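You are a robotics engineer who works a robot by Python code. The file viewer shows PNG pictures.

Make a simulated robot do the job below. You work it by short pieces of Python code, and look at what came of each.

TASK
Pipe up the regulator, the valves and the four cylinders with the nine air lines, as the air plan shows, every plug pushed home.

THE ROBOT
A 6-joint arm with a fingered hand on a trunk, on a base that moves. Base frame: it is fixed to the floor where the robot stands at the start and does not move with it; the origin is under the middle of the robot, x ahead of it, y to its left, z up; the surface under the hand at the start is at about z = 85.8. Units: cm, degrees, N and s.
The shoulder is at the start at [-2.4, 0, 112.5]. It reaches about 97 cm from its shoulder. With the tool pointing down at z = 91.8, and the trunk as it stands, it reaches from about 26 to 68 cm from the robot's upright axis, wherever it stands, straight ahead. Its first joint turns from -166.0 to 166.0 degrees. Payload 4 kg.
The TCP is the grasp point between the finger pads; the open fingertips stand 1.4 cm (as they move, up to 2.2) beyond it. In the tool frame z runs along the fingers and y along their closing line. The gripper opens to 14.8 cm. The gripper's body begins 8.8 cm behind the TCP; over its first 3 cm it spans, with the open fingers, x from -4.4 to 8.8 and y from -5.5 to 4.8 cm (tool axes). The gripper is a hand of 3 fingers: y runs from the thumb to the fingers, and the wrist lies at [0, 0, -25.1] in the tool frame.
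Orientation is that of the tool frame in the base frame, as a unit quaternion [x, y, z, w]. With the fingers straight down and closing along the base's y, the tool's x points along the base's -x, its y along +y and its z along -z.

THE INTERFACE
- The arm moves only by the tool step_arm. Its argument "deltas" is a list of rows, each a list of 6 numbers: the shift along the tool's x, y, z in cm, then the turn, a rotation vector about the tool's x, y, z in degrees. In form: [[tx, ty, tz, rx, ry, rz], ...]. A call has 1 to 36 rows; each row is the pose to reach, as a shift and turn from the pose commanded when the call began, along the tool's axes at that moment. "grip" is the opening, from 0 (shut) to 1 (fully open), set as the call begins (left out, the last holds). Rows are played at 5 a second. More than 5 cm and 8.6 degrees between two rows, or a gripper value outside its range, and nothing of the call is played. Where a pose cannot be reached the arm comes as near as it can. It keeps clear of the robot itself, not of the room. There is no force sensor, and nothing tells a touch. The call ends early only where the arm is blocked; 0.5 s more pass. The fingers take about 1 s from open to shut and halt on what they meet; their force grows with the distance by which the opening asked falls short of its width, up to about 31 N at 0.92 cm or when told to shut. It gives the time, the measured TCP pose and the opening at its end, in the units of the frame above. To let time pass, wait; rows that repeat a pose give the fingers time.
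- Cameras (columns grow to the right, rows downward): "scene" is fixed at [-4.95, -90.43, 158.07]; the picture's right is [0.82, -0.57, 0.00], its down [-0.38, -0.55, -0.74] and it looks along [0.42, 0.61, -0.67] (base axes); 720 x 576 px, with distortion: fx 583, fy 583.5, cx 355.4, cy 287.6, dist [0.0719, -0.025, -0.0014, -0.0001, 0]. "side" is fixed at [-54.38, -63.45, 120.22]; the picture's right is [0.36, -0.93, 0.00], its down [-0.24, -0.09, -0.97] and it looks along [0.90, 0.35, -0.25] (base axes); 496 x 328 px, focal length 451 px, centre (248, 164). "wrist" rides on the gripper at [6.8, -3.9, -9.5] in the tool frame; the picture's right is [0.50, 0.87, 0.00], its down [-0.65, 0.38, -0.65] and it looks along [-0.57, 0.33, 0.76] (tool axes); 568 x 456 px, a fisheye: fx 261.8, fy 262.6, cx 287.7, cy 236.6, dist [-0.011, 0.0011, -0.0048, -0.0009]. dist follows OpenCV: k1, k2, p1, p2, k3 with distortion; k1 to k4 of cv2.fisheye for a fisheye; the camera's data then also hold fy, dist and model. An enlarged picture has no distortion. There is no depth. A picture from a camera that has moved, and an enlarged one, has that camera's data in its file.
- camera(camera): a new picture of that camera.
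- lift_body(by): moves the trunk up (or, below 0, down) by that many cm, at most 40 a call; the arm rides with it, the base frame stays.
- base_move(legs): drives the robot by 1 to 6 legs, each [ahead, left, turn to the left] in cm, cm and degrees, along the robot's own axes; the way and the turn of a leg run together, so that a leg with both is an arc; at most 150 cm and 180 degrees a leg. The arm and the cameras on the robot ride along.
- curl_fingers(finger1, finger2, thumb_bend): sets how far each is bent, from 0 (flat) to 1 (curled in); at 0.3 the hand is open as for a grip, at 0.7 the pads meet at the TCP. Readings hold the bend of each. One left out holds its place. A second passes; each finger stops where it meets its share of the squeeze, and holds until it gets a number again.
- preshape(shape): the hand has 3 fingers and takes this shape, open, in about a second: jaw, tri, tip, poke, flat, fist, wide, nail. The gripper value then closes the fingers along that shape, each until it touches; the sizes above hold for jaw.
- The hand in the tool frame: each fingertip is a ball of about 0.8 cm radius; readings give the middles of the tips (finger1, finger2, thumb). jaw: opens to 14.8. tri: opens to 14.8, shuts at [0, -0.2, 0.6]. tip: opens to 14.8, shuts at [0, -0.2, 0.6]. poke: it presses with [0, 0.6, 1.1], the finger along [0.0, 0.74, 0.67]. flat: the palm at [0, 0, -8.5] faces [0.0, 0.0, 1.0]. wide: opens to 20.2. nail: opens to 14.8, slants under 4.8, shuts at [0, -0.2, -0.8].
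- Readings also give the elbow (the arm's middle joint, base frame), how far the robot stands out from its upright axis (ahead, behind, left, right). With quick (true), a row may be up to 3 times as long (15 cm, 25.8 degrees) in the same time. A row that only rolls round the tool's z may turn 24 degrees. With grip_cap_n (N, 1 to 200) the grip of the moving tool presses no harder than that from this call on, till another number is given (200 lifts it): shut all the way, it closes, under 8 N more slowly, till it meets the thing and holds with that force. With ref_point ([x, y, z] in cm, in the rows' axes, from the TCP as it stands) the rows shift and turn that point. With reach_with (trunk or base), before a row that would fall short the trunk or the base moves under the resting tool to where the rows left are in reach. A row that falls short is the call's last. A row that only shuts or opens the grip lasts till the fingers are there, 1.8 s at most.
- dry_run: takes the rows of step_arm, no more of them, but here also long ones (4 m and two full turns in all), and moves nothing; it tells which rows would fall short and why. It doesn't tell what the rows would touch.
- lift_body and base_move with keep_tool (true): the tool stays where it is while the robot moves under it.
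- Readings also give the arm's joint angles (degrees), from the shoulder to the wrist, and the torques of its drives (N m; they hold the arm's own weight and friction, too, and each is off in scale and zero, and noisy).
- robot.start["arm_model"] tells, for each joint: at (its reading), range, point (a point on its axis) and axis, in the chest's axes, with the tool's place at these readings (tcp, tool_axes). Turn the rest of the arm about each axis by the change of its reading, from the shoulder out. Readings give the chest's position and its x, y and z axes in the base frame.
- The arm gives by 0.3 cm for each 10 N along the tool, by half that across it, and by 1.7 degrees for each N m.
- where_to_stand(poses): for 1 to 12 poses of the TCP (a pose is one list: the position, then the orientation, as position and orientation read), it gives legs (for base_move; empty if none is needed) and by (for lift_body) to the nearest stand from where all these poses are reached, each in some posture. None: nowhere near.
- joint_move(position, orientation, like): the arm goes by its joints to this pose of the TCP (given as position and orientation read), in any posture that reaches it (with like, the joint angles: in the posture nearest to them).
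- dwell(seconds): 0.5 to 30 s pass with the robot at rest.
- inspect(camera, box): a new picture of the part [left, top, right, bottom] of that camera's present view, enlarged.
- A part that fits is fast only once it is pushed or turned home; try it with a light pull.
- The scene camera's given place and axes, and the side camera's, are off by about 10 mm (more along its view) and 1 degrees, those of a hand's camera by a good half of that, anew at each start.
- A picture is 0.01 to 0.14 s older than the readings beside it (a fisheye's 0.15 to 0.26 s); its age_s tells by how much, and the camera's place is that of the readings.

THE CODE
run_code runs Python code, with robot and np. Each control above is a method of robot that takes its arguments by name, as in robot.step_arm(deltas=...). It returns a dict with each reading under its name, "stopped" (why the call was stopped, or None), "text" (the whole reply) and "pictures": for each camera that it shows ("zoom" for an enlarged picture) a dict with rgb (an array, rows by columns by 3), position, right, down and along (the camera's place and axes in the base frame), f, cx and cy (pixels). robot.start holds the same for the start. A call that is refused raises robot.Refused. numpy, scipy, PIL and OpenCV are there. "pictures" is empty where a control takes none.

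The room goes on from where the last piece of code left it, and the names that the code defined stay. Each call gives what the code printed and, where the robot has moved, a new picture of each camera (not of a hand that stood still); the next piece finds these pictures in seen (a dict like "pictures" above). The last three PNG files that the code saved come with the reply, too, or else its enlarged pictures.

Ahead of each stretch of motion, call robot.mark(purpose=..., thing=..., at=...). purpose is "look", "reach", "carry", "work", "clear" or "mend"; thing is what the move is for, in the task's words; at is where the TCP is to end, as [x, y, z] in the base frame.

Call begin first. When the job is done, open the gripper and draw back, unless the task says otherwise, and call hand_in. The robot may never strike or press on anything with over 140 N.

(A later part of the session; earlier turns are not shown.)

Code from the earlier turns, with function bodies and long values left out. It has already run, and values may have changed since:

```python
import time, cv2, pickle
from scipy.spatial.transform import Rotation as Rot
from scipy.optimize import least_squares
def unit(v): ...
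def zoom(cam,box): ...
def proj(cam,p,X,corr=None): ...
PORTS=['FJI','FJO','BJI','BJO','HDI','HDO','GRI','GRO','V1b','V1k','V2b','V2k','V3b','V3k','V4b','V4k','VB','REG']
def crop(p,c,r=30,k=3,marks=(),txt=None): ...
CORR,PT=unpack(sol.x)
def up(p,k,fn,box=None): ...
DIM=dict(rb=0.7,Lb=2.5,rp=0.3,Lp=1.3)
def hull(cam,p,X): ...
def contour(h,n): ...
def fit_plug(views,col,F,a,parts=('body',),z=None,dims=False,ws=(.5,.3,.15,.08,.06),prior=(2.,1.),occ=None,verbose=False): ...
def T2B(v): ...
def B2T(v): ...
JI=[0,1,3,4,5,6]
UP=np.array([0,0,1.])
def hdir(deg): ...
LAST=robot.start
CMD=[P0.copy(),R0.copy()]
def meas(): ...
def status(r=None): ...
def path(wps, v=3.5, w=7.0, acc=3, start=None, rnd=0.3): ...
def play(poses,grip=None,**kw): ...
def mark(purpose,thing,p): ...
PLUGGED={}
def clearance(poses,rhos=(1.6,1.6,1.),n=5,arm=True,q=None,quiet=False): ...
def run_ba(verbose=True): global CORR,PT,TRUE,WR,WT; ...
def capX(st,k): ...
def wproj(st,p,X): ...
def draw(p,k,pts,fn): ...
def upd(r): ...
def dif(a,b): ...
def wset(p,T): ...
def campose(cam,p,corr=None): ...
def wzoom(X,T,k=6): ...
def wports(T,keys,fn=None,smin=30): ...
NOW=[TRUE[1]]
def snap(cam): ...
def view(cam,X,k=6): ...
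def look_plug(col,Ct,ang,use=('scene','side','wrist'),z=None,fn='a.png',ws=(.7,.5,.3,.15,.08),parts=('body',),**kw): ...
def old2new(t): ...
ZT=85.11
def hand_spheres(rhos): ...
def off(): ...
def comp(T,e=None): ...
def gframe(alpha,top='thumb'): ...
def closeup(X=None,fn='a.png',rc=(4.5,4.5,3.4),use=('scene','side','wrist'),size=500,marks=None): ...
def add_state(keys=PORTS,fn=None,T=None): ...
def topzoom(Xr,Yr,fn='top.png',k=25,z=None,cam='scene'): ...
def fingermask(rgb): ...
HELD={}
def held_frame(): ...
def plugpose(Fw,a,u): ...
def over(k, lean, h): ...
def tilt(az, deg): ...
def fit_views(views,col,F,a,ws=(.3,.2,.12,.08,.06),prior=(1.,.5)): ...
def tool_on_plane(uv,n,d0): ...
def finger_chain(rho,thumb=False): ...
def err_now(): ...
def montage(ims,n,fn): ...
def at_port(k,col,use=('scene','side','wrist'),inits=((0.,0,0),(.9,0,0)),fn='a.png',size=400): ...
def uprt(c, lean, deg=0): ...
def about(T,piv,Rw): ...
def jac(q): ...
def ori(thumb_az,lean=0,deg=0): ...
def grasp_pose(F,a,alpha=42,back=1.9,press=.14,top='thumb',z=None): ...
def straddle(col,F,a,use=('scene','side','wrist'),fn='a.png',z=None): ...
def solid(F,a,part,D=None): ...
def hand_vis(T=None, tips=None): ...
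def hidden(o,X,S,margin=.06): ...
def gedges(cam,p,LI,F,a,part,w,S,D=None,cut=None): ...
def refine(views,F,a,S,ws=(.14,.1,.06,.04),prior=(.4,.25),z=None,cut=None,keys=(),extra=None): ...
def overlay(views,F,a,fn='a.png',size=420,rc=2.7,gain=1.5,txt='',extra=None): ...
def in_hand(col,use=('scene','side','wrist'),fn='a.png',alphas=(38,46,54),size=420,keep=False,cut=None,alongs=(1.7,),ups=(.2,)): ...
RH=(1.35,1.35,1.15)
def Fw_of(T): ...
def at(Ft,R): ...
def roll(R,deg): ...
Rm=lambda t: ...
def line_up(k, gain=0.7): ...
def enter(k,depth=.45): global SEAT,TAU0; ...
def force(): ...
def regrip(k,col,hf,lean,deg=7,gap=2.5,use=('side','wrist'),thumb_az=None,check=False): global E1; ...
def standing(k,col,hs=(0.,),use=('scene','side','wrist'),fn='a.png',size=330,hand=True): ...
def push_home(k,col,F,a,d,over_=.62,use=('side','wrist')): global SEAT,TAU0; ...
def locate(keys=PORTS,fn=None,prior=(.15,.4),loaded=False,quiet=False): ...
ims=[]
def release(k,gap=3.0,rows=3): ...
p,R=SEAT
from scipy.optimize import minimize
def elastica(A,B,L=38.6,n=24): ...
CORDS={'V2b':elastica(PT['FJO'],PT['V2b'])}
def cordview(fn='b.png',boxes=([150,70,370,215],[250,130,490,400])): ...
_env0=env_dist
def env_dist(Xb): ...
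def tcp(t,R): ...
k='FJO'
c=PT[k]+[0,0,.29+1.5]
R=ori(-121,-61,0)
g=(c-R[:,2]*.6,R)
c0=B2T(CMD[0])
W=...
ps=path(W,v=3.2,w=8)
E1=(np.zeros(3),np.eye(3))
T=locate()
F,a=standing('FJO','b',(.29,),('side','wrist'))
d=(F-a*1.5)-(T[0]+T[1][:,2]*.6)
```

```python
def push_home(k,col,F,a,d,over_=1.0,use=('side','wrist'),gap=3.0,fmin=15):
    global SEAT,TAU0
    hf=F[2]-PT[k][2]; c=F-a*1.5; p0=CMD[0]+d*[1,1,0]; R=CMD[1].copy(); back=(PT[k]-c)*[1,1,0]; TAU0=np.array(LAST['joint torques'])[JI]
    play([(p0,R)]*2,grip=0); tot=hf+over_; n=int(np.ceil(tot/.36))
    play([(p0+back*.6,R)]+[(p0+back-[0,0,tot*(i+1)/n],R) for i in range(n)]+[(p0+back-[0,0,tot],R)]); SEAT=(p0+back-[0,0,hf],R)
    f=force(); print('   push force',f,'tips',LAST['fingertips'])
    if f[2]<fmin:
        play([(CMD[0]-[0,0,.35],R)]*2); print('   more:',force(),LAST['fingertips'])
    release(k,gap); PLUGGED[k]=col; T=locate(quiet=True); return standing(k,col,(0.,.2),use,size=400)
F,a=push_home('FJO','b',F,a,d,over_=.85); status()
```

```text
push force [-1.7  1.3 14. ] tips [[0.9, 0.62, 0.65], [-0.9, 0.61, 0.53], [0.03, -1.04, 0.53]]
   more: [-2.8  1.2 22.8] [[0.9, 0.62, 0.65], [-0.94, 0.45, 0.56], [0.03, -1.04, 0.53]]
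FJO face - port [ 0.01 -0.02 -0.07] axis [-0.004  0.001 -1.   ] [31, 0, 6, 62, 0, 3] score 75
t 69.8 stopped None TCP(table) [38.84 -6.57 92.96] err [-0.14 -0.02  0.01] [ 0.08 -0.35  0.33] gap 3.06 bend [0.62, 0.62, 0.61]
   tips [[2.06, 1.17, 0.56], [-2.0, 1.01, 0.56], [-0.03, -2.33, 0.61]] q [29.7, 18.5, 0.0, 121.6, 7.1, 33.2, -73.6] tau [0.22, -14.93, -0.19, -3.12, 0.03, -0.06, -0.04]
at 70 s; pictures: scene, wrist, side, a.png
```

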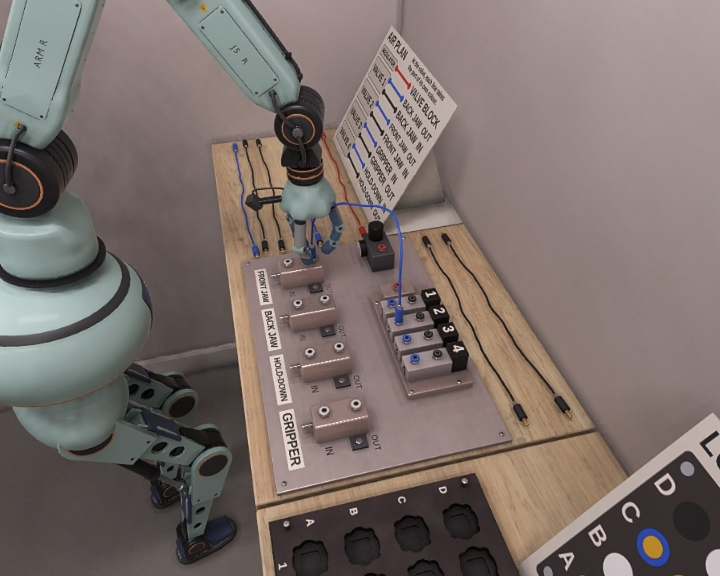

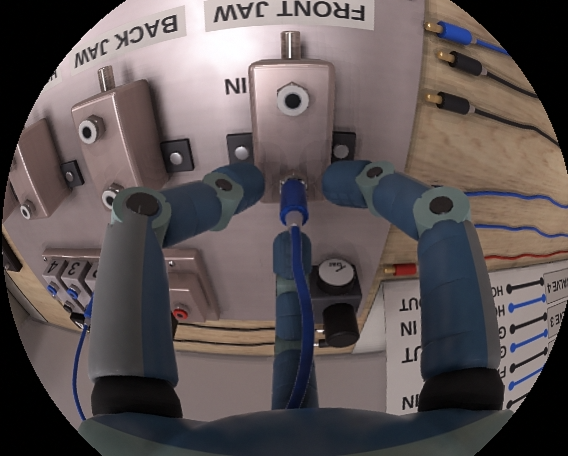

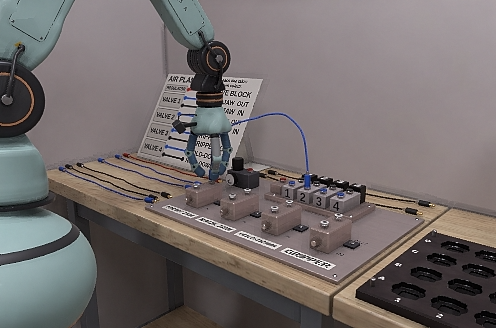

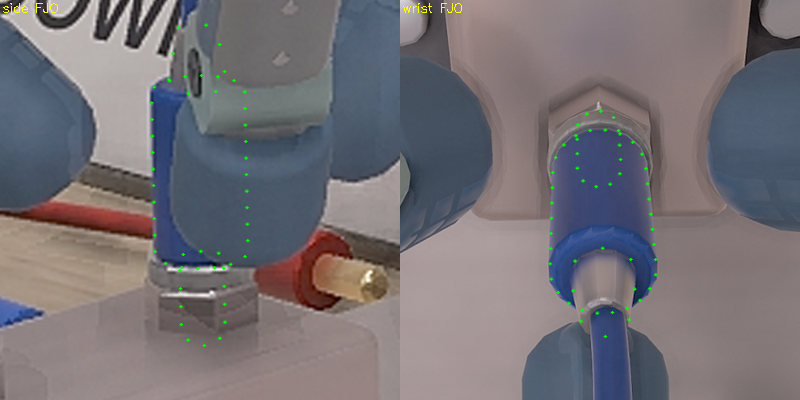

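```python
F,a=standing('V2b','b',(-.07,.1),('scene','side'),hand=False,size=500,fn='b.png')
def lying(col,Ct,ang,use=('scene','side','wrist'),z=None,fn='a.png',hand=True,coarse=(.7,.5,.3,.15)):
    z=ZT+.63 if z is None else z; C=T2B([Ct[0],Ct[1],z]); a=hdir(ang); F=C+a*1.2; views=[(cam,view(cam,C,6 if cam!='wrist' else 5)) for cam in use]; S=hand_vis() if hand else None
    F,a,inf=fit_plug(views,col,F,a,z=z,ws=coarse); F,a,inf=refine(views,F,a,S,z=z,ws=(.15,.1,.06))
    t=B2T(a); print('front',B2T(F).round(2),'dir %.1f'%np.degrees(np.arctan2(t[1],t[0])),inf['n'],'score %.0f'%inf['score'])
    if fn: overlay(views,F,a,fn,size=300,rc=3.4)
    return F,a
F1_,a1_=lying('b',(29.1,4.6),-88,fn=None); F3_,a3_=lying('k',(34.2,4.9),-90,fn=None); F2_,a2_=lying('k',(31,5.8),-90)
topzoom((23,48),(0,24),k=28)
```

```text
V2b face - port [-0.03 -0.05 -0.06] axis [-0.012 -0.048 -0.999] [62, 0, 6, 62, 0, 11] score 106
front [29.07  3.22 85.79] dir -87.1 [60, 17, 2, 58, 14, 3, 59, 25, 4] score 112
front [34.22  3.86 85.76] dir -91.4 [60, 19, 1, 60, 18, 2, 61, 26, 6] score 210
front [30.97  4.44 85.75] dir -91.6 [60, 18, 2, 46, 18, 2, 60, 25, 5] score 169
Traceback (most recent call last):
  File "code70", line 10, in <module>
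    topzoom((23,48),(0,24),k=28)
    ~~~~~~~^^^^^^^^^^^^^^^^^^^^^
  File "code35", line 16, in topzoom
    Image.fromarray(ortho(cam,pics,z,X=Xr,Y=Yr,k=k)).save(fn)
                    ~~~~~^^^^^^^^^^^^^^^^^^^^^^^^^^
  File "code12", line 37, in ortho
    c=int((Y[1]-y)*k); cv2.putText(out,str(y),(c,12),0,.45,(255,255,0),1); out[::8,c]=(255,255,0)
                                                                           ~~~^^^^^^^
IndexError: index 672 is out of bounds for axis 1 with size 672
at 70 s; pictures: b.png, a.png
```

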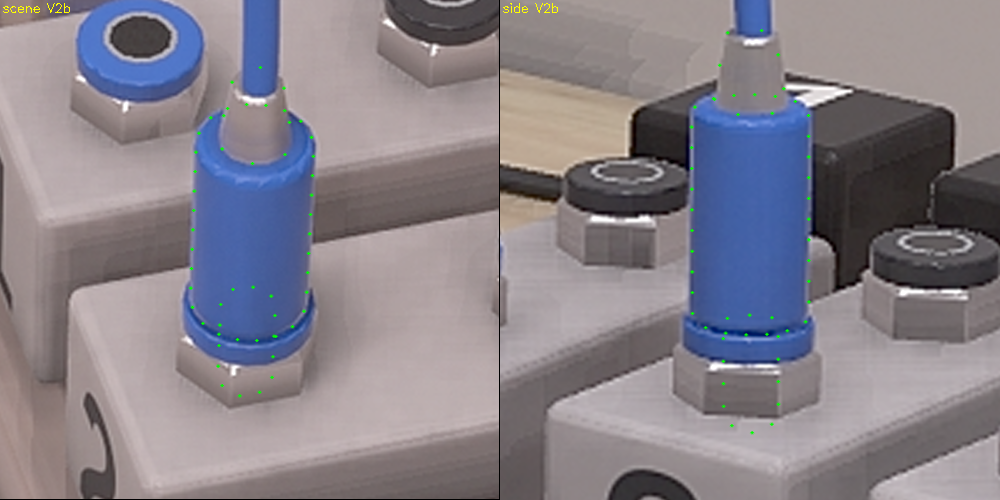

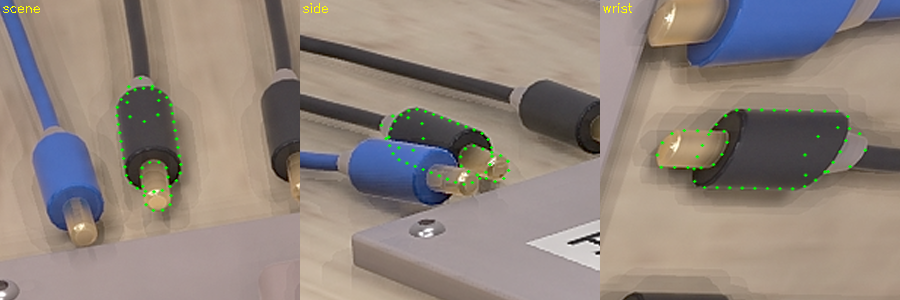

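```python
def ortho(cam,pics,z,X=(18,78),Y=(-55,48),k=10):
    xs=np.arange(X[1],X[0],-1/k); ys=np.arange(Y[1],Y[0],-1/k)
    G=np.stack(np.broadcast_arrays(xs[:,None],ys[None,:],z),-1).reshape(-1,3); out=np.zeros((len(xs),len(ys),3),np.uint8)
    for p in pics:
        uv=proj(cam,p,T2B(G)).reshape(len(xs),len(ys),2).astype(np.float32); im=cv2.remap(p['rgb'],uv[...,0],uv[...,1],cv2.INTER_LINEAR); H,W=p['rgb'].shape[:2]
        ok=(uv[...,0]>0)&(uv[...,0]<W-1)&(uv[...,1]>0)&(uv[...,1]<H-1); out[ok]=im[ok]
    for x in range(int(np.ceil(X[0]/5)*5),int(X[1])+1,5):
        r=min(int((X[1]-x)*k),len(xs)-1); cv2.putText(out,str(x),(2,r),0,.45,(255,255,0),1); out[r,::8]=(255,255,0)
    for y in range(int(np.ceil(Y[0]/5)*5),int(Y[1])+1,5):
        c=min(int((Y[1]-y)*k),len(ys)-1); cv2.putText(out,str(y),(c,12),0,.45,(255,255,0),1); out[::8,c]=(255,255,0)
    return out
F,a=F2_,a2_; g=grasp_pose(F,a); ah=unit(a*[1,1,0]); behind=(g[0]-ah*2.3+[0,0,.3],g[1]); c0=B2T(CMD[0])
W=[tcp(c0+[-1.6,2.9,1.2],CMD[1]),tcp([33.5,3,95],ori(-108,90,18)),(behind[0]+[0,0,2.5],g[1]),behind]
ps=path(W,v=2.6,w=8); clearance(ps[:4],(2.3,)*3,n=3); clearance(ps[4:],(1.5,)*3,n=4)
mark('clear','plug in FRONT JAW OUT',ps[3][0]); r=play(ps[:4])
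mark('reach','plug of a black air line',g[0]); r=play(ps[4:],grip=1.3/14.8)
r=play([behind,(g[0]-ah*1.5+[0,0,.3],g[1]),(g[0]-ah*.7+[0,0,.3],g[1]),(g[0]+[0,0,.25],g[1]),g,g],grip=2.5/14.8); status()
def straddle(col,F,a,use=('scene','side','wrist'),fn='a.png',z=None,loc=True):
    global E1
    E1=(np.zeros(3),np.eye(3)); T=locate(prior=(.2,.4)); z=ZT+.63 if z is None else z
    views=[(cam,view(cam,F-a*1.2,6 if cam!='wrist' else 4)) for cam in use]; S=hand_vis()
    F,a,inf=refine(views,F,a,S,z=z,ws=(.3,.2,.12,.07),prior=(.3,.1))
    tips=T[0]+np.array(LAST['fingertips'])@T[1].T; rel=tips-F; x=unit(np.cross(a,UP)); t=B2T(a)
    print('plug',B2T(F).round(2),'dir %.1f'%np.degrees(np.arctan2(t[1],t[0])),inf['n'],'score %.0f'%inf['score'],'| tips along',(rel@a).round(2),'side',(rel@x).round(2),'up',(rel@np.cross(x,a)).round(2))
    if fn: overlay(views,F,a,fn,size=360,rc=3.6)
    return F,a,rel@a,rel@x
F,a,al,sd=straddle('k',F,a)
```

```text
4 rows; clear: [(-1.87, 'cordV2b', 'palm', 0), (0.51, 'plugFJO', 'f2_0', 1), (1.3, 'portFJO', 'f2_0', 0)]
   ik err 0.00 qmin [ 18.  13.   0. 121.  -6.  34. -72.] qmax [ 29.  18.   0. 126.   7.  34. -55.] max step 12.0 end [ 18.  13.   0. 126.  -6.  34. -55.]
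9 rows; clear: [(0.21, 'table', 'f0_0', 8), (4.65, 'board', 'f2_0', 8), (4.82, 'FJ', 'f2_0', 0), (5.34, 'portFJI', 'f2_0', 0)]
   ik err 0.00 qmin [-18.  12.   0. 115. -42.  36. -44.] qmax [ 11.  39.   0. 128. -16.  64. -14.] max step 11.0 end [-18.  39.   0. 115. -42.  62. -14.]
t 75.0 stopped None TCP(table) [30.85  6.36 86.82] err [-0.17  0.13  0.04] [ 0.25 -0.28 -0.16] gap 2.56 bend [0.64, 0.64, 0.63]
   tips [[1.69, 0.97, 0.65], [-1.61, 1.01, 0.61], [-0.06, -2.11, 0.55]] q [-16.0, 38.2, 0.0, 118.6, -44.1, 59.9, -12.6] tau [-0.14, -16.07, -0.3, 0.31, -0.24, 0.67, -0.1]
located by 1 ports: true-cmd [-0.08 -0.    0.25] [-0.19 -0.05 -0.01] res 0.1
plug [30.9   4.37 85.77] dir -92.0 [43, 18, 0, 49, 17, 1, 63, 28, 13] score 120 | tips along [-2.01 -2.09 -0.02] side [ 1.72 -1.58 -0.04] up [0.13 0.13 2.48]
at 75 s; pictures: scene, wrist, side, a.png
```

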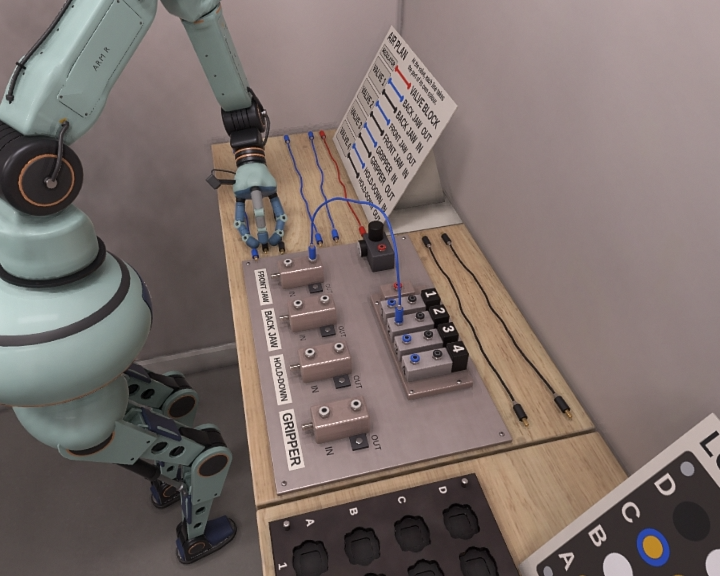

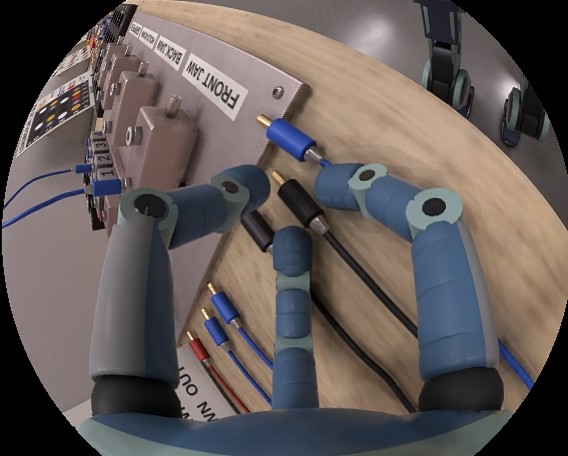

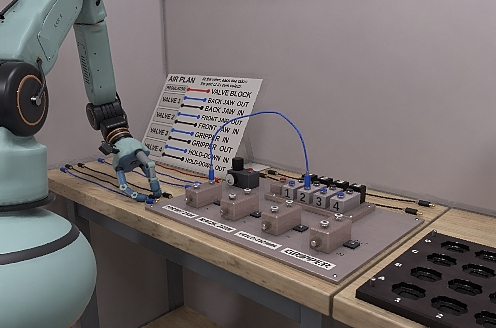

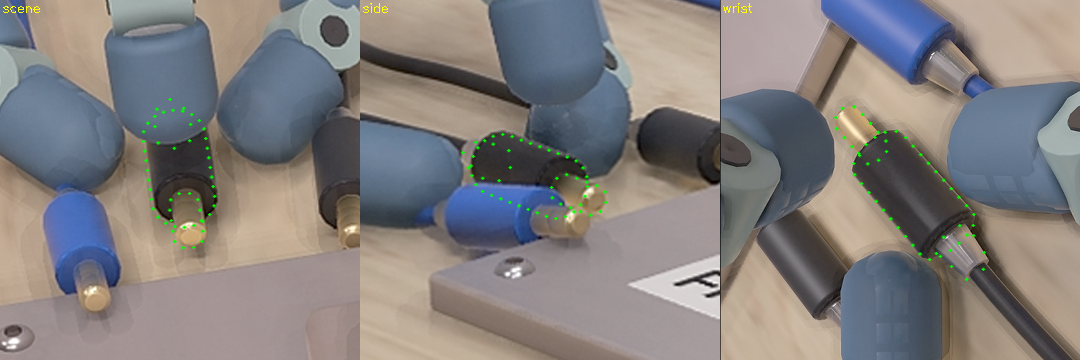

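```python
def pinch(col,use=('scene','side','wrist'),al=42,fn='a.png'):
    r=upd(robot.curl_fingers(finger1=.8,finger2=.8,thumb_bend=.688)); print('tips',r['fingertips'],r['bend']); T=locate(prior=(.2,.4))
    return in_hand(col,use=use,alphas=(al-4,al+4),alongs=(1.85,),size=360,fn=fn)
F,a=pinch('k')
```

```text
tips [[1.06, 0.24, 0.27], [-1.03, 0.2, 0.22], [0.0, -1.08, 0.61]] [0.7, 0.71, 0.69]
located by 3 ports: true-cmd [-0.04 -0.06  0.16] [ 0.12 -0.3  -0.15] res 0.2
in hand F [ 0.07 -0.74  1.96] a [ 0.001 -0.642  0.767] alpha 40.0 [26, 19, 0, 25, 19, 0, 7, 14, 11] score 79 | tips along [-1.93 -1.94 -0.82] up [0.34 0.4  1.13] side [ 0.99 -1.1  -0.07]
   world tip [30.82  3.04 86.13] axis [-0.03  -0.999 -0.038]
at 76 s; pictures: scene, wrist, side, a.png
```

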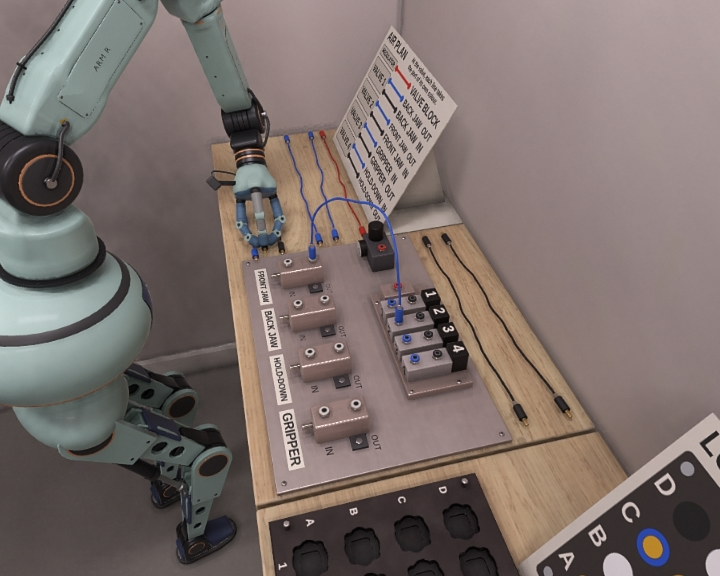

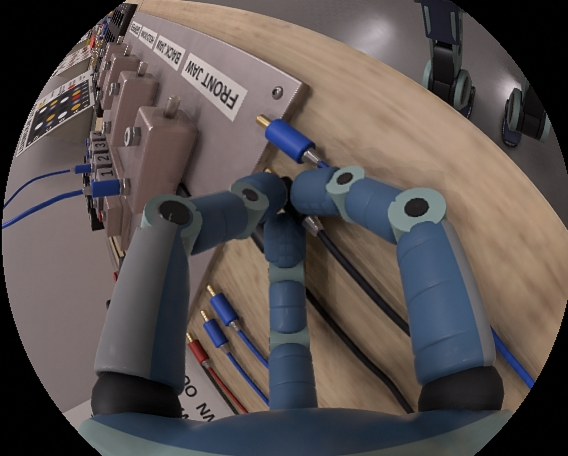

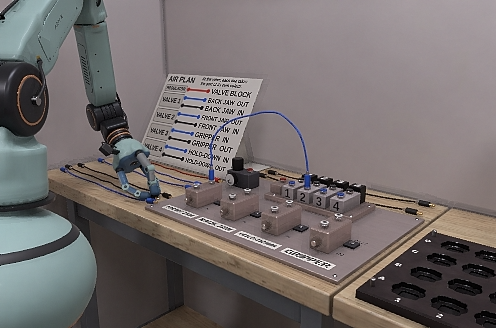

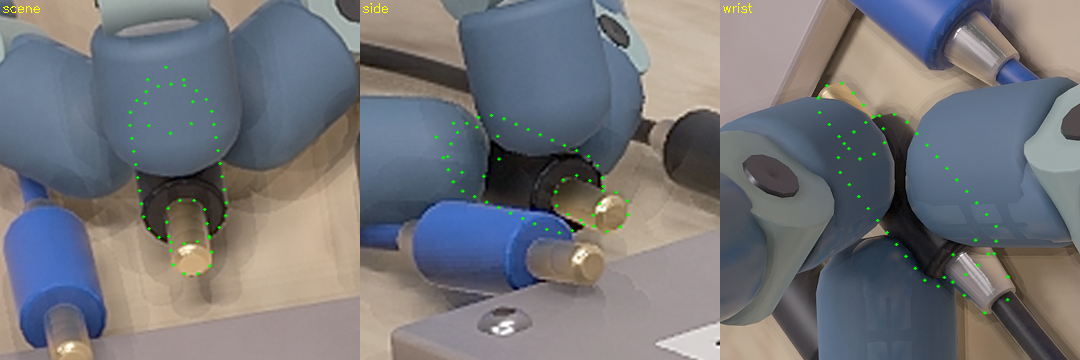

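```python
r=upd(robot.dwell(seconds=.5)); print(r['fingertips'],r['bend']); T=locate(prior=(.2,.4))
F,a=in_hand('k',alphas=(40,),alongs=(1.85,),keep=True,size=360)
```

```text
[[1.06, 0.24, 0.27], [-1.03, 0.2, 0.22], [0.0, -1.08, 0.61]] [0.7, 0.7, 0.69]
located by 2 ports: true-cmd [-0.08 -0.03  0.17] [ 0.03 -0.01 -0.13] res 0.0
in hand F [ 0.05 -0.67  2.01] a [ 0.008 -0.657  0.754] alpha 41.1 [28, 19, 0, 26, 17, 0, 6, 14, 12] score 92 | tips along [-1.9  -1.93 -0.78] up [0.46 0.52 1.23] side [ 1.03 -1.06 -0.04]
   world tip [30.79  3.07 86.08] axis [-0.038 -0.999 -0.017]
at 77 s; pictures: scene, wrist, side, a.png
```

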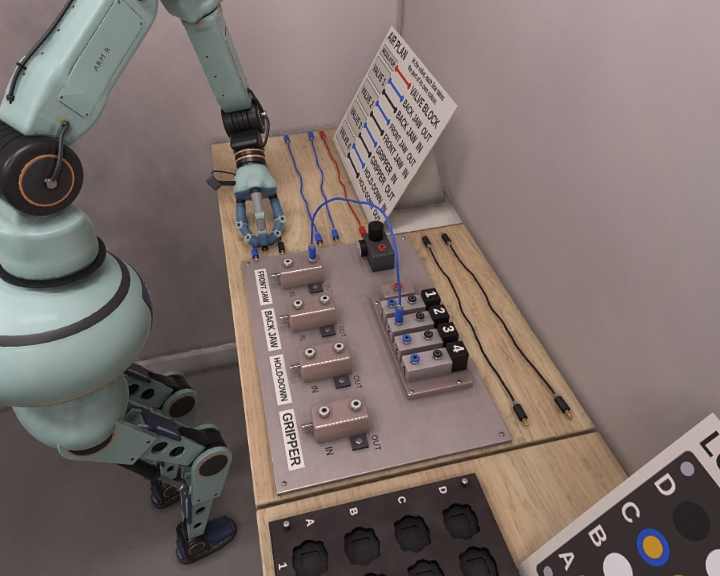

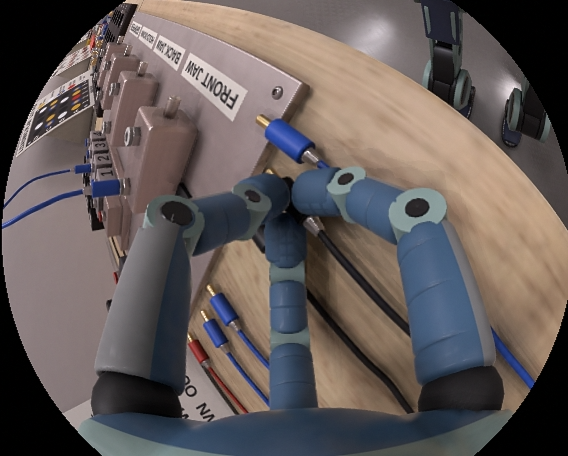

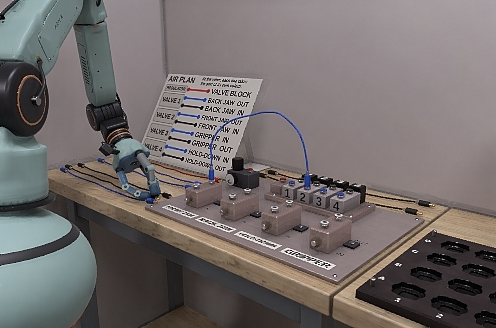

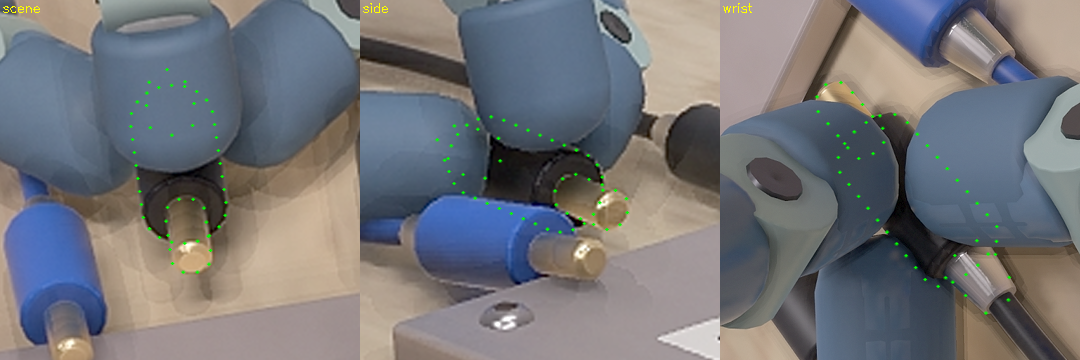

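```python
mark('mend','plug of the black air line, new pinch',CMD[0])
g=(CMD[0]-[0,0,.08],CMD[1]); r=play([g,g,g],grip=2.4/14.8); print(r['fingertips'])
F,a,al,sd=straddle('k',F-[0,0,.35],unit(a*[1,1,0]),fn='b.png')
def pinch(col,use=('scene','side','wrist'),al=42,fn='a.png',n=.725,th=.686):
    r=upd(robot.curl_fingers(finger1=n,finger2=n,thumb_bend=th)); print('tips',r['fingertips'],r['bend']); T=locate(prior=(.2,.4))
    return in_hand(col,use=use,alphas=(al-4,al+4),alongs=(1.75,),size=360,fn=fn)
if abs(sd[:2].mean())<.25 and -2.25<al[:2].mean()<-1.6: F,a=pinch('k')
```

```text
[[1.7, 0.82, 0.63], [-1.7, 0.91, 0.67], [0.07, -2.01, 0.6]]
located by 2 ports: true-cmd [-0.08 -0.07  0.25] [ 0.03 -0.02 -0.03] res 0.1
plug [30.81  4.2  85.75] dir -93.3 [40, 18, 0, 48, 17, 1, 55, 23, 12] score 151 | tips along [-1.99 -2.13 -0.17] side [ 1.69 -1.71  0.  ] up [0.17 0.08 2.29]
tips [[1.22, 0.48, 0.75], [-1.26, 0.51, 0.77], [-0.01, -1.22, 0.61]] [0.67, 0.66, 0.68]
located by 4 ports: true-cmd [-0.06  0.01  0.19] [ 0.17 -0.34 -0.1 ] res 0.6
in hand F [ 0.05 -0.69  2.44] a [ 0.018 -0.672  0.74 ] alpha 42.3 [35, 18, 0, 33, 17, 0, 16, 17, 12] score 115 | tips along [-2.01 -2.06 -0.99] up [0.27 0.23 1.62] side [ 1.21 -1.27 -0.04]
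   world tip [30.8   2.79 85.76] axis [-0.047 -0.999  0.001]
at 79 s; pictures: scene, wrist, side, b.png, a.png
```

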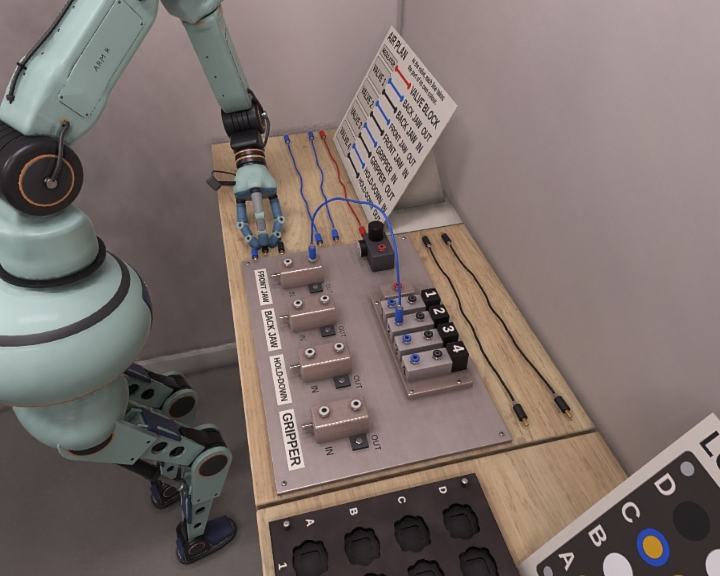

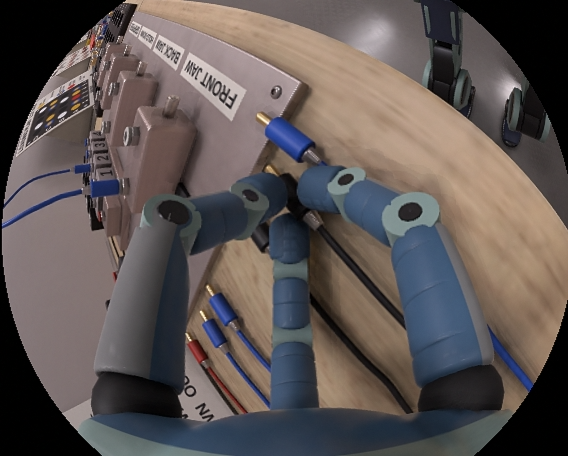

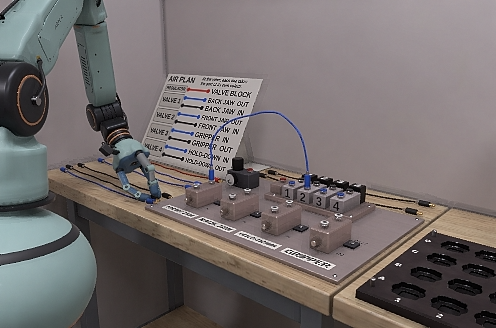

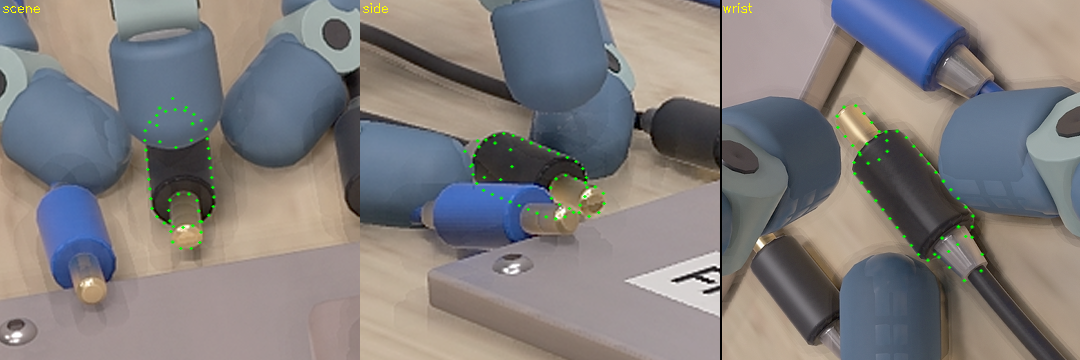

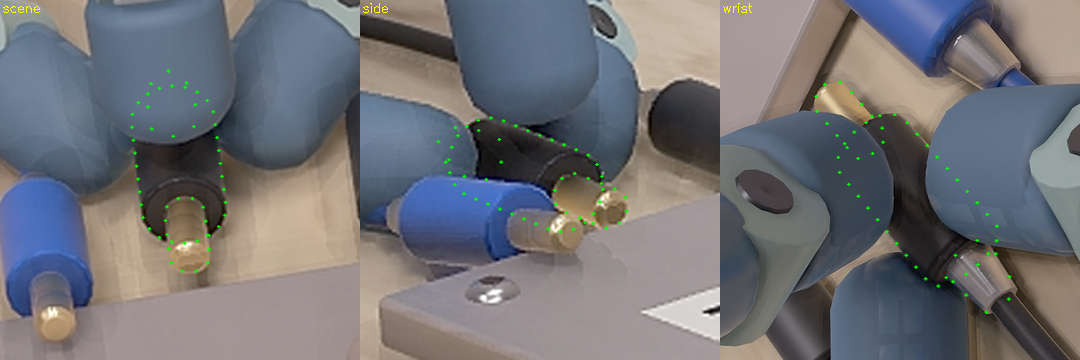

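```python
def carry_first(k,lean,az=-90,via=(),pre=(0,-3.5,10),v=2.8):
    f0=B2T(Fw_of(CMD)); P=B2T(PT[k]); hov=over(k,lean,1.19+.8)
    W=[at(f0+[0,0,2.5],CMD[1])]+list(via)+[plugpose(T2B(P+pre),*tilt(az+(lean-az)*.3,28)),plugpose(T2B(P+[pre[0]*.4,pre[1]*.45,6]),*tilt(az+(lean-az)*.8,68)),over(k,lean,3.6),hov]
    return path(W,v=v,w=7)
ps=carry_first('FJI',-110,via=[plugpose(T2B([31.3,-1,96]),*tilt(-91,8))],pre=(-1.2,-3.5,10)); clearance(ps,RH); clearance([over('FJI',-110,.5)],RH)
mark('carry','plug of the black air line, to FRONT JAW IN',ps[-1][0])
r=play(ps+[ps[-1]]); status()
E1=(np.zeros(3),np.eye(3)); T=locate(); in_hand('k',use=('side','wrist'),keep=True,alphas=(42,49),alongs=(1.95,)); print(B2T(PT['FJI']))
```

```text
22 rows; clear: [(0.33, 'table', 'f0_0', 0), (1.6, 'cordV2b', 'f1_4', 20), (2.32, 'plugFJO', 'f1_2', 21), (2.35, 'portFJI', 'f2_0', 21), (2.7, 'board', 'f2_0', 0)]
   ik err 0.00 qmin [ -16.    1.    0.  118.  -44.   43. -157.] qmax [ 58.  38.   0. 130.  60.  62. -13.] max step 11.0 end [  58.   23.    0.  130.   60.   57. -157.]
1 rows; clear: [(0.95, 'portFJI', 'f2_0', 0), (1.6, 'FJ', 'f2_0', 0), (1.61, 'cordV2b', 'f1_4', 0), (1.66, 'plugFJO', 'f1_4', 0), (3.19, 'portFJO', 'f1_0', 0)]
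   ik err 0.00 qmin [  58.   25.    0.  130. -119.  -56.   21.] qmax [  58.   25.    0.  130. -119.  -56.   21.] max step 0 end [  58.   25.    0.  130. -119.  -56.   21.]
t 84.3 stopped None TCP(table) [33.89 -7.6  95.19] err [ 0.02 -0.12 -0.  ] [-0.06  0.03  0.13] gap 0.62 bend [0.67, 0.66, 0.68]
   tips [[1.16, 0.6, 0.7], [-1.17, 0.66, 0.79], [-0.01, -1.22, 0.61]] q [58.2, 23.3, 0.0, 129.7, 59.4, 57.4, -157.1] tau [1.0, -14.37, -0.05, -1.49, 0.36, 0.55, -0.01]
located by 5 ports: true-cmd [ 0.04 -0.02  0.05] [-0.03  0.21  0.25] res 0.3
in hand F [ 0.08 -0.77  2.42] a [ 0.039 -0.771  0.635] alpha 50.5 [15, 27, 10, 18, 20, 11] score 78 | tips along [-2.11 -2.19 -0.81] up [0.44 0.35 1.68] side [ 1.16 -1.16 -0.05]
   world tip [34.13 -6.65 91.75] axis [-0.072 -0.129 -0.989]
[34.245 -6.414 90.937]
at 84 s; pictures: scene, wrist, side, a.png
```

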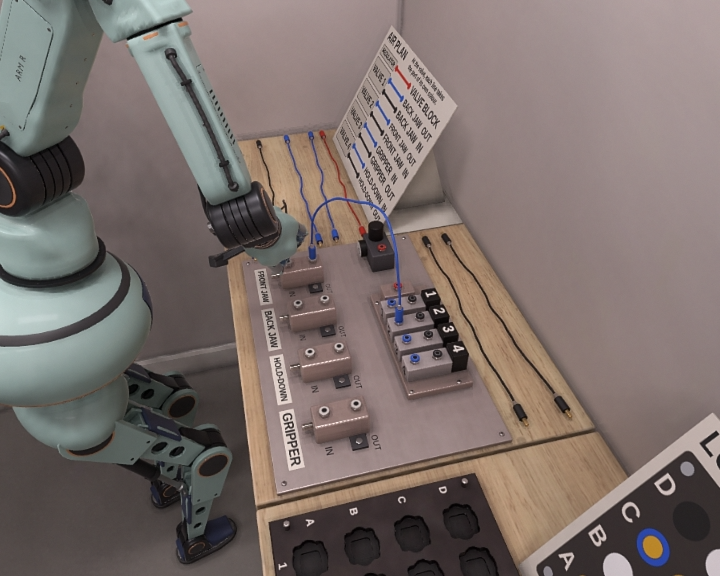

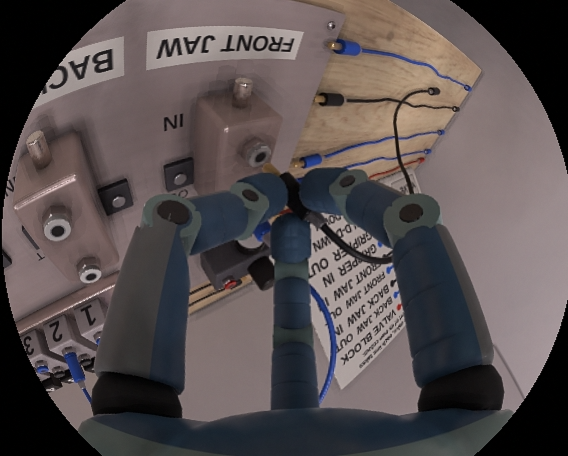

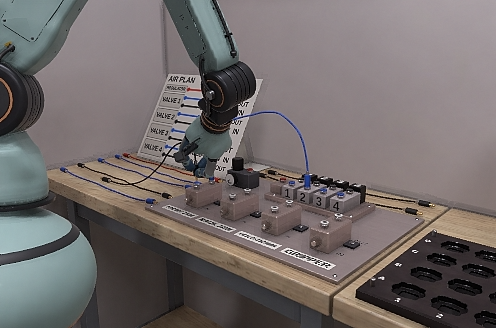

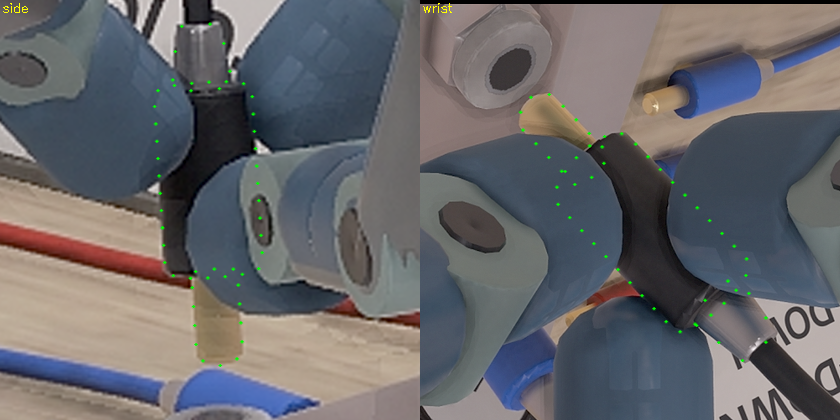

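```python
def enter(k,depth=.68,early=.0):
    global SEAT,TAU0
    Fw,aw=HELD['Fw'],HELD['aw']; tip=Fw+aw*DIM['Lp']; rv=np.cross(aw,-UP); h=tip[2]-PT[k][2]; TAU0=np.array(LAST['joint torques'])[JI]
    def pose(z,rot,lat=1.):
        p,R=about((CMD[0],CMD[1]),tip,Rot.from_rotvec(rv*rot).as_matrix()); return p+(PT[k]-tip)*[lat,lat,0]+[0,0,z-h],R
    ps=[pose(h*.75,early*.5,.8),pose(h*.35,early),pose(.08,early),pose(-.22,early),pose(-.45,(1+early)/2),pose(-depth,1),pose(-depth,1)]
    return play(ps)
mark('work','plug of the black air line, pushed into FRONT JAW IN',over('FJI',-110,0)[0])
E1=err_now(); r=enter('FJI'); status(); print('force',force())
T=locate(prior=(.25,.4)); F,a=in_hand('k',use=('side','wrist'),keep=True,alphas=(50,),alongs=(2.,1.6),cut=PT['FJI'][2]+.1); print('face - port',B2T(F-PT['FJI']))
```

```text
t 86.2 stopped None TCP(table) [33.8  -7.66 93.6 ] err [0.07 0.01 0.06] [-0.   -0.35  0.14] gap 0.39 bend [0.7, 0.69, 0.68]
   tips [[0.67, 0.54, 0.56], [-0.7, 0.48, 0.63], [-0.01, -1.22, 0.61]] q [61.6, 30.6, 0.0, 128.8, 64.3, 63.3, -167.8] tau [0.45, -15.96, -0.24, -1.01, 0.3, 0.63, -0.02]
force [ 0.9  0.8 -1.4]
located by 4 ports: true-cmd [ 0.04 -0.    0.08] [ 0.07 -0.13  0.35] res 0.3
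in hand F [-0.06 -0.07  1.9 ] a [-0.032 -0.317  0.948] alpha 18.6 [0, 0, 0, 4, 9, 2] score 9 | tips along [-1.49 -1.36 -0.86] up [-0.16 -0.11  1.5 ] side [ 0.68 -0.69  0.04]
   world tip [34.66 -5.81 91.36] axis [ 0.246  0.477 -0.844]
face - port [0.125 0.037 1.429]
at 86 s; pictures: scene, wrist, side, a.png
```

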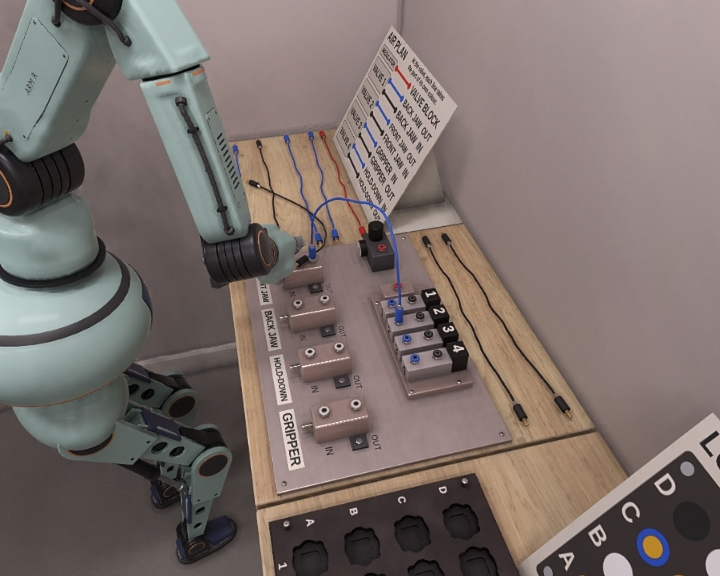

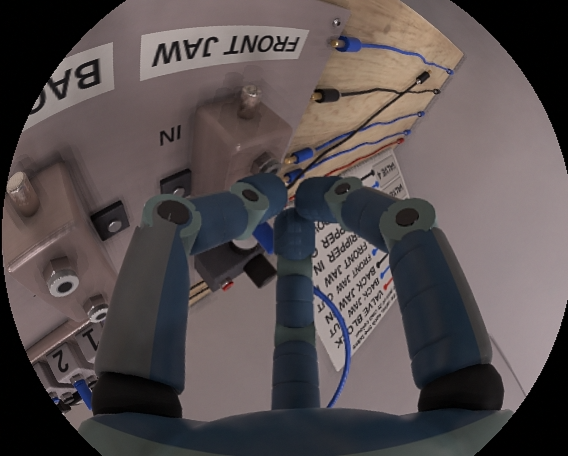

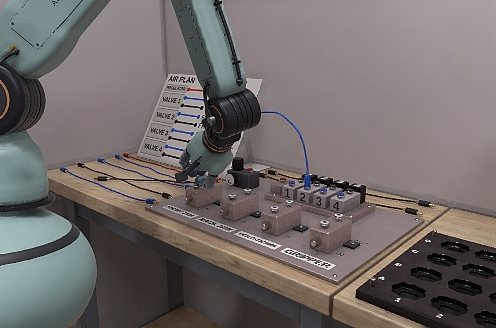

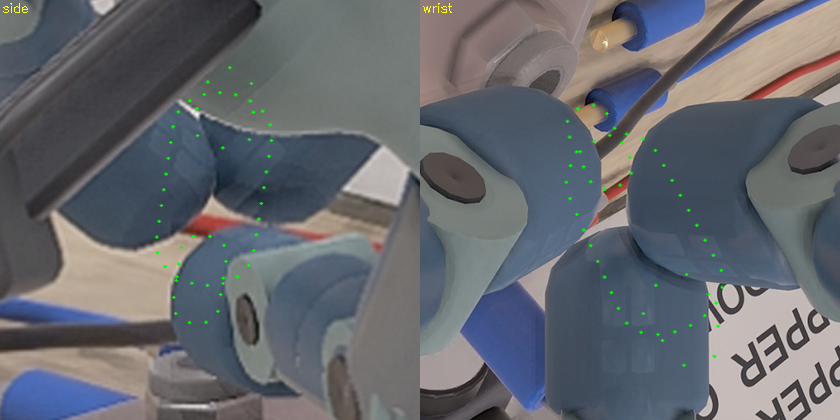

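```python
z=zoom('scene',[230,165,370,295]); up(z,1.5,'a.png')
z=zoom('side',[90,140,250,215]); up(z,2,'b.png')
z=zoom('wrist',[150,40,460,280]); up(z,1.6,'c.png')
```

```text
at 86 s; pictures: a.png, b.png, c.png
```

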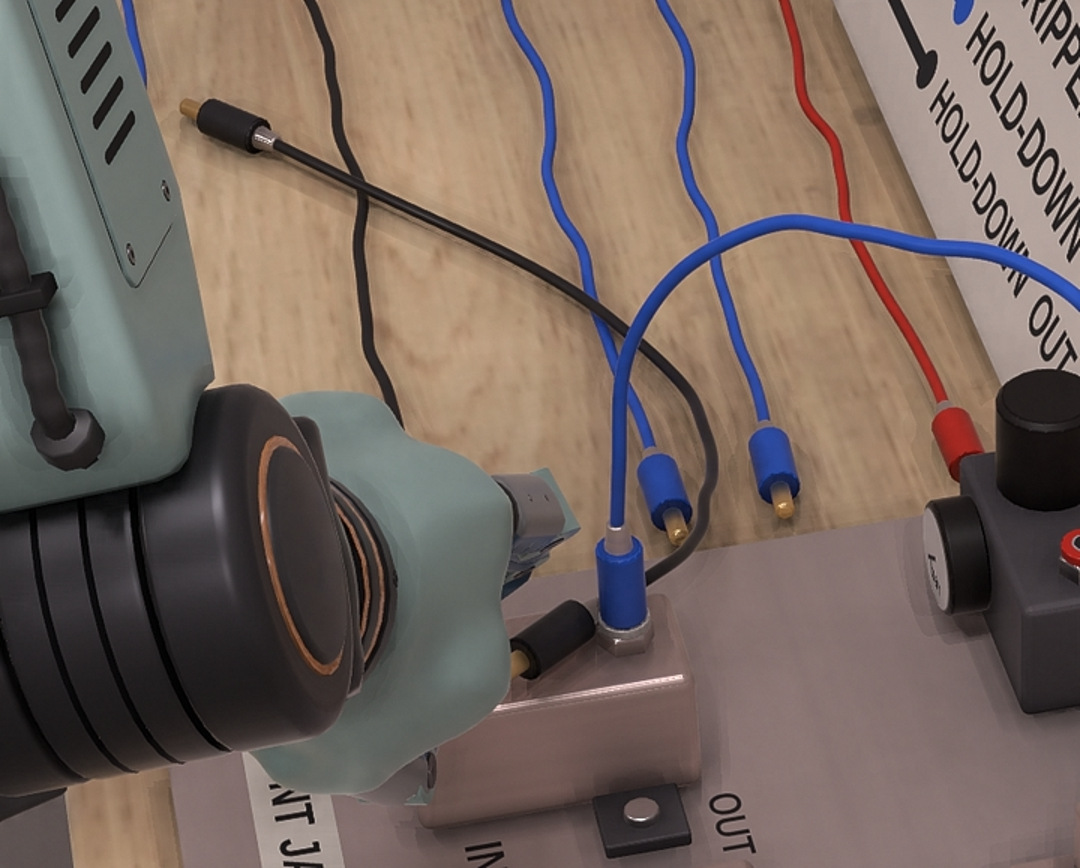

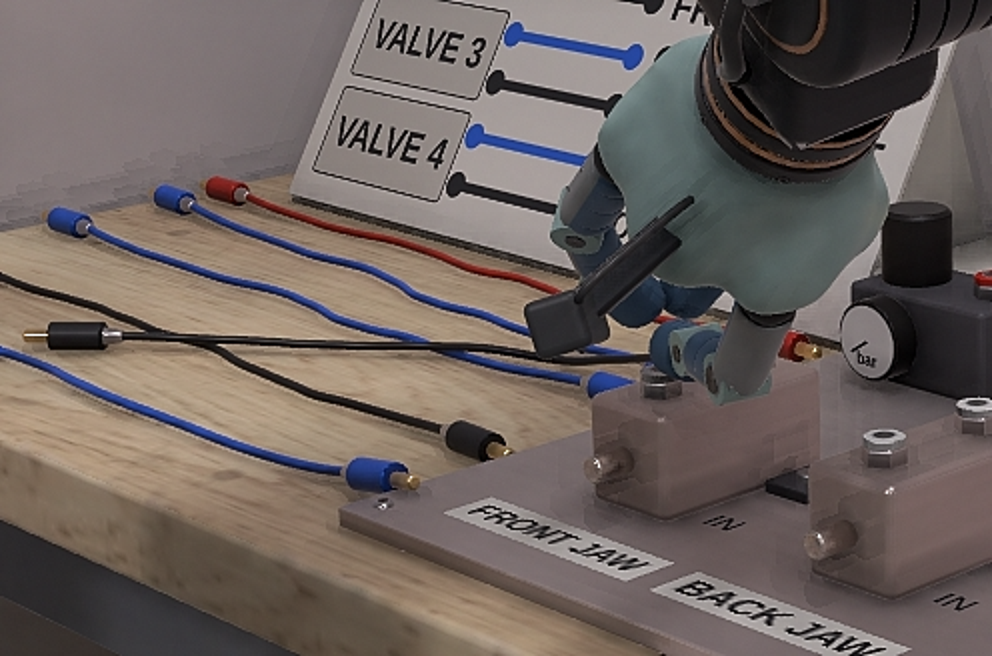

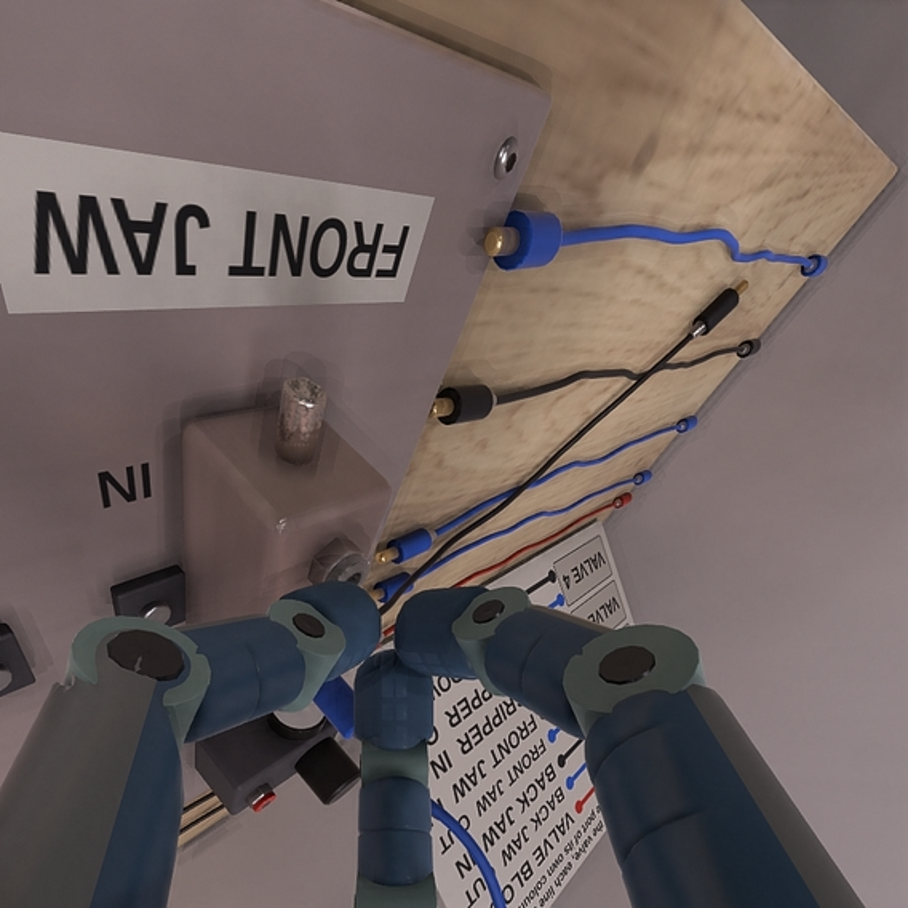

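```python
c0=B2T(CMD[0])
W=[tcp(c0+[-.6,-.6,2.2],CMD[1]),tcp([31.5,-7.5,99],ori(-135,-110,5))]
ps=path(W,v=2.5,w=8); clearance(ps,(1.,1.,1.2))
mark('mend','plug of the black air line that fell on the cylinder',ps[-1][0])
r=play(ps[:3]); r=play(ps[3:]+[ps[-1]]*2,grip=2.6/14.8); status(); E1=(np.zeros(3),np.eye(3)); T=locate()
closeup(T2B([37,-5.8,91]),rc=(5,5,5),size=590)
```

```text
11 rows; clear: [(1.14, 'portFJI', 'f2_0', 0), (1.69, 'FJ', 'f2_1', 0), (2.35, 'cordV2b', 'f1_4', 0), (2.42, 'plugFJO', 'f1_4', 0), (2.52, 'BJ', 'f2_8', 0)]
   ik err 0.00 qmin [  37.    3.    0.  129.   15.   39. -167.] qmax [ 62.  30.   0. 135.  64.  64. -73.] max step 17.0 end [ 37.   3.   0. 132.  15.  39. -73.]
t 89.3 stopped None TCP(table) [31.37 -7.64 99.15] err [-0.13 -0.14  0.15] [ 0.06 -0.13  0.3 ] gap 2.56 bend [0.63, 0.63, 0.63]
   tips [[1.79, 1.07, 0.61], [-1.83, 1.03, 0.59], [0.03, -2.06, 0.59]] q [37.9, 3.0, 0.0, 132.8, 15.6, 38.9, -74.0] tau [0.37, -10.77, -0.21, -3.82, 0.15, 0.08, 0.0]
located by 9 ports: true-cmd [-0.16 -0.01  0.1 ] [0.11 0.   0.14] res 0.7
at 89 s; pictures: scene, wrist, side, a.png
```

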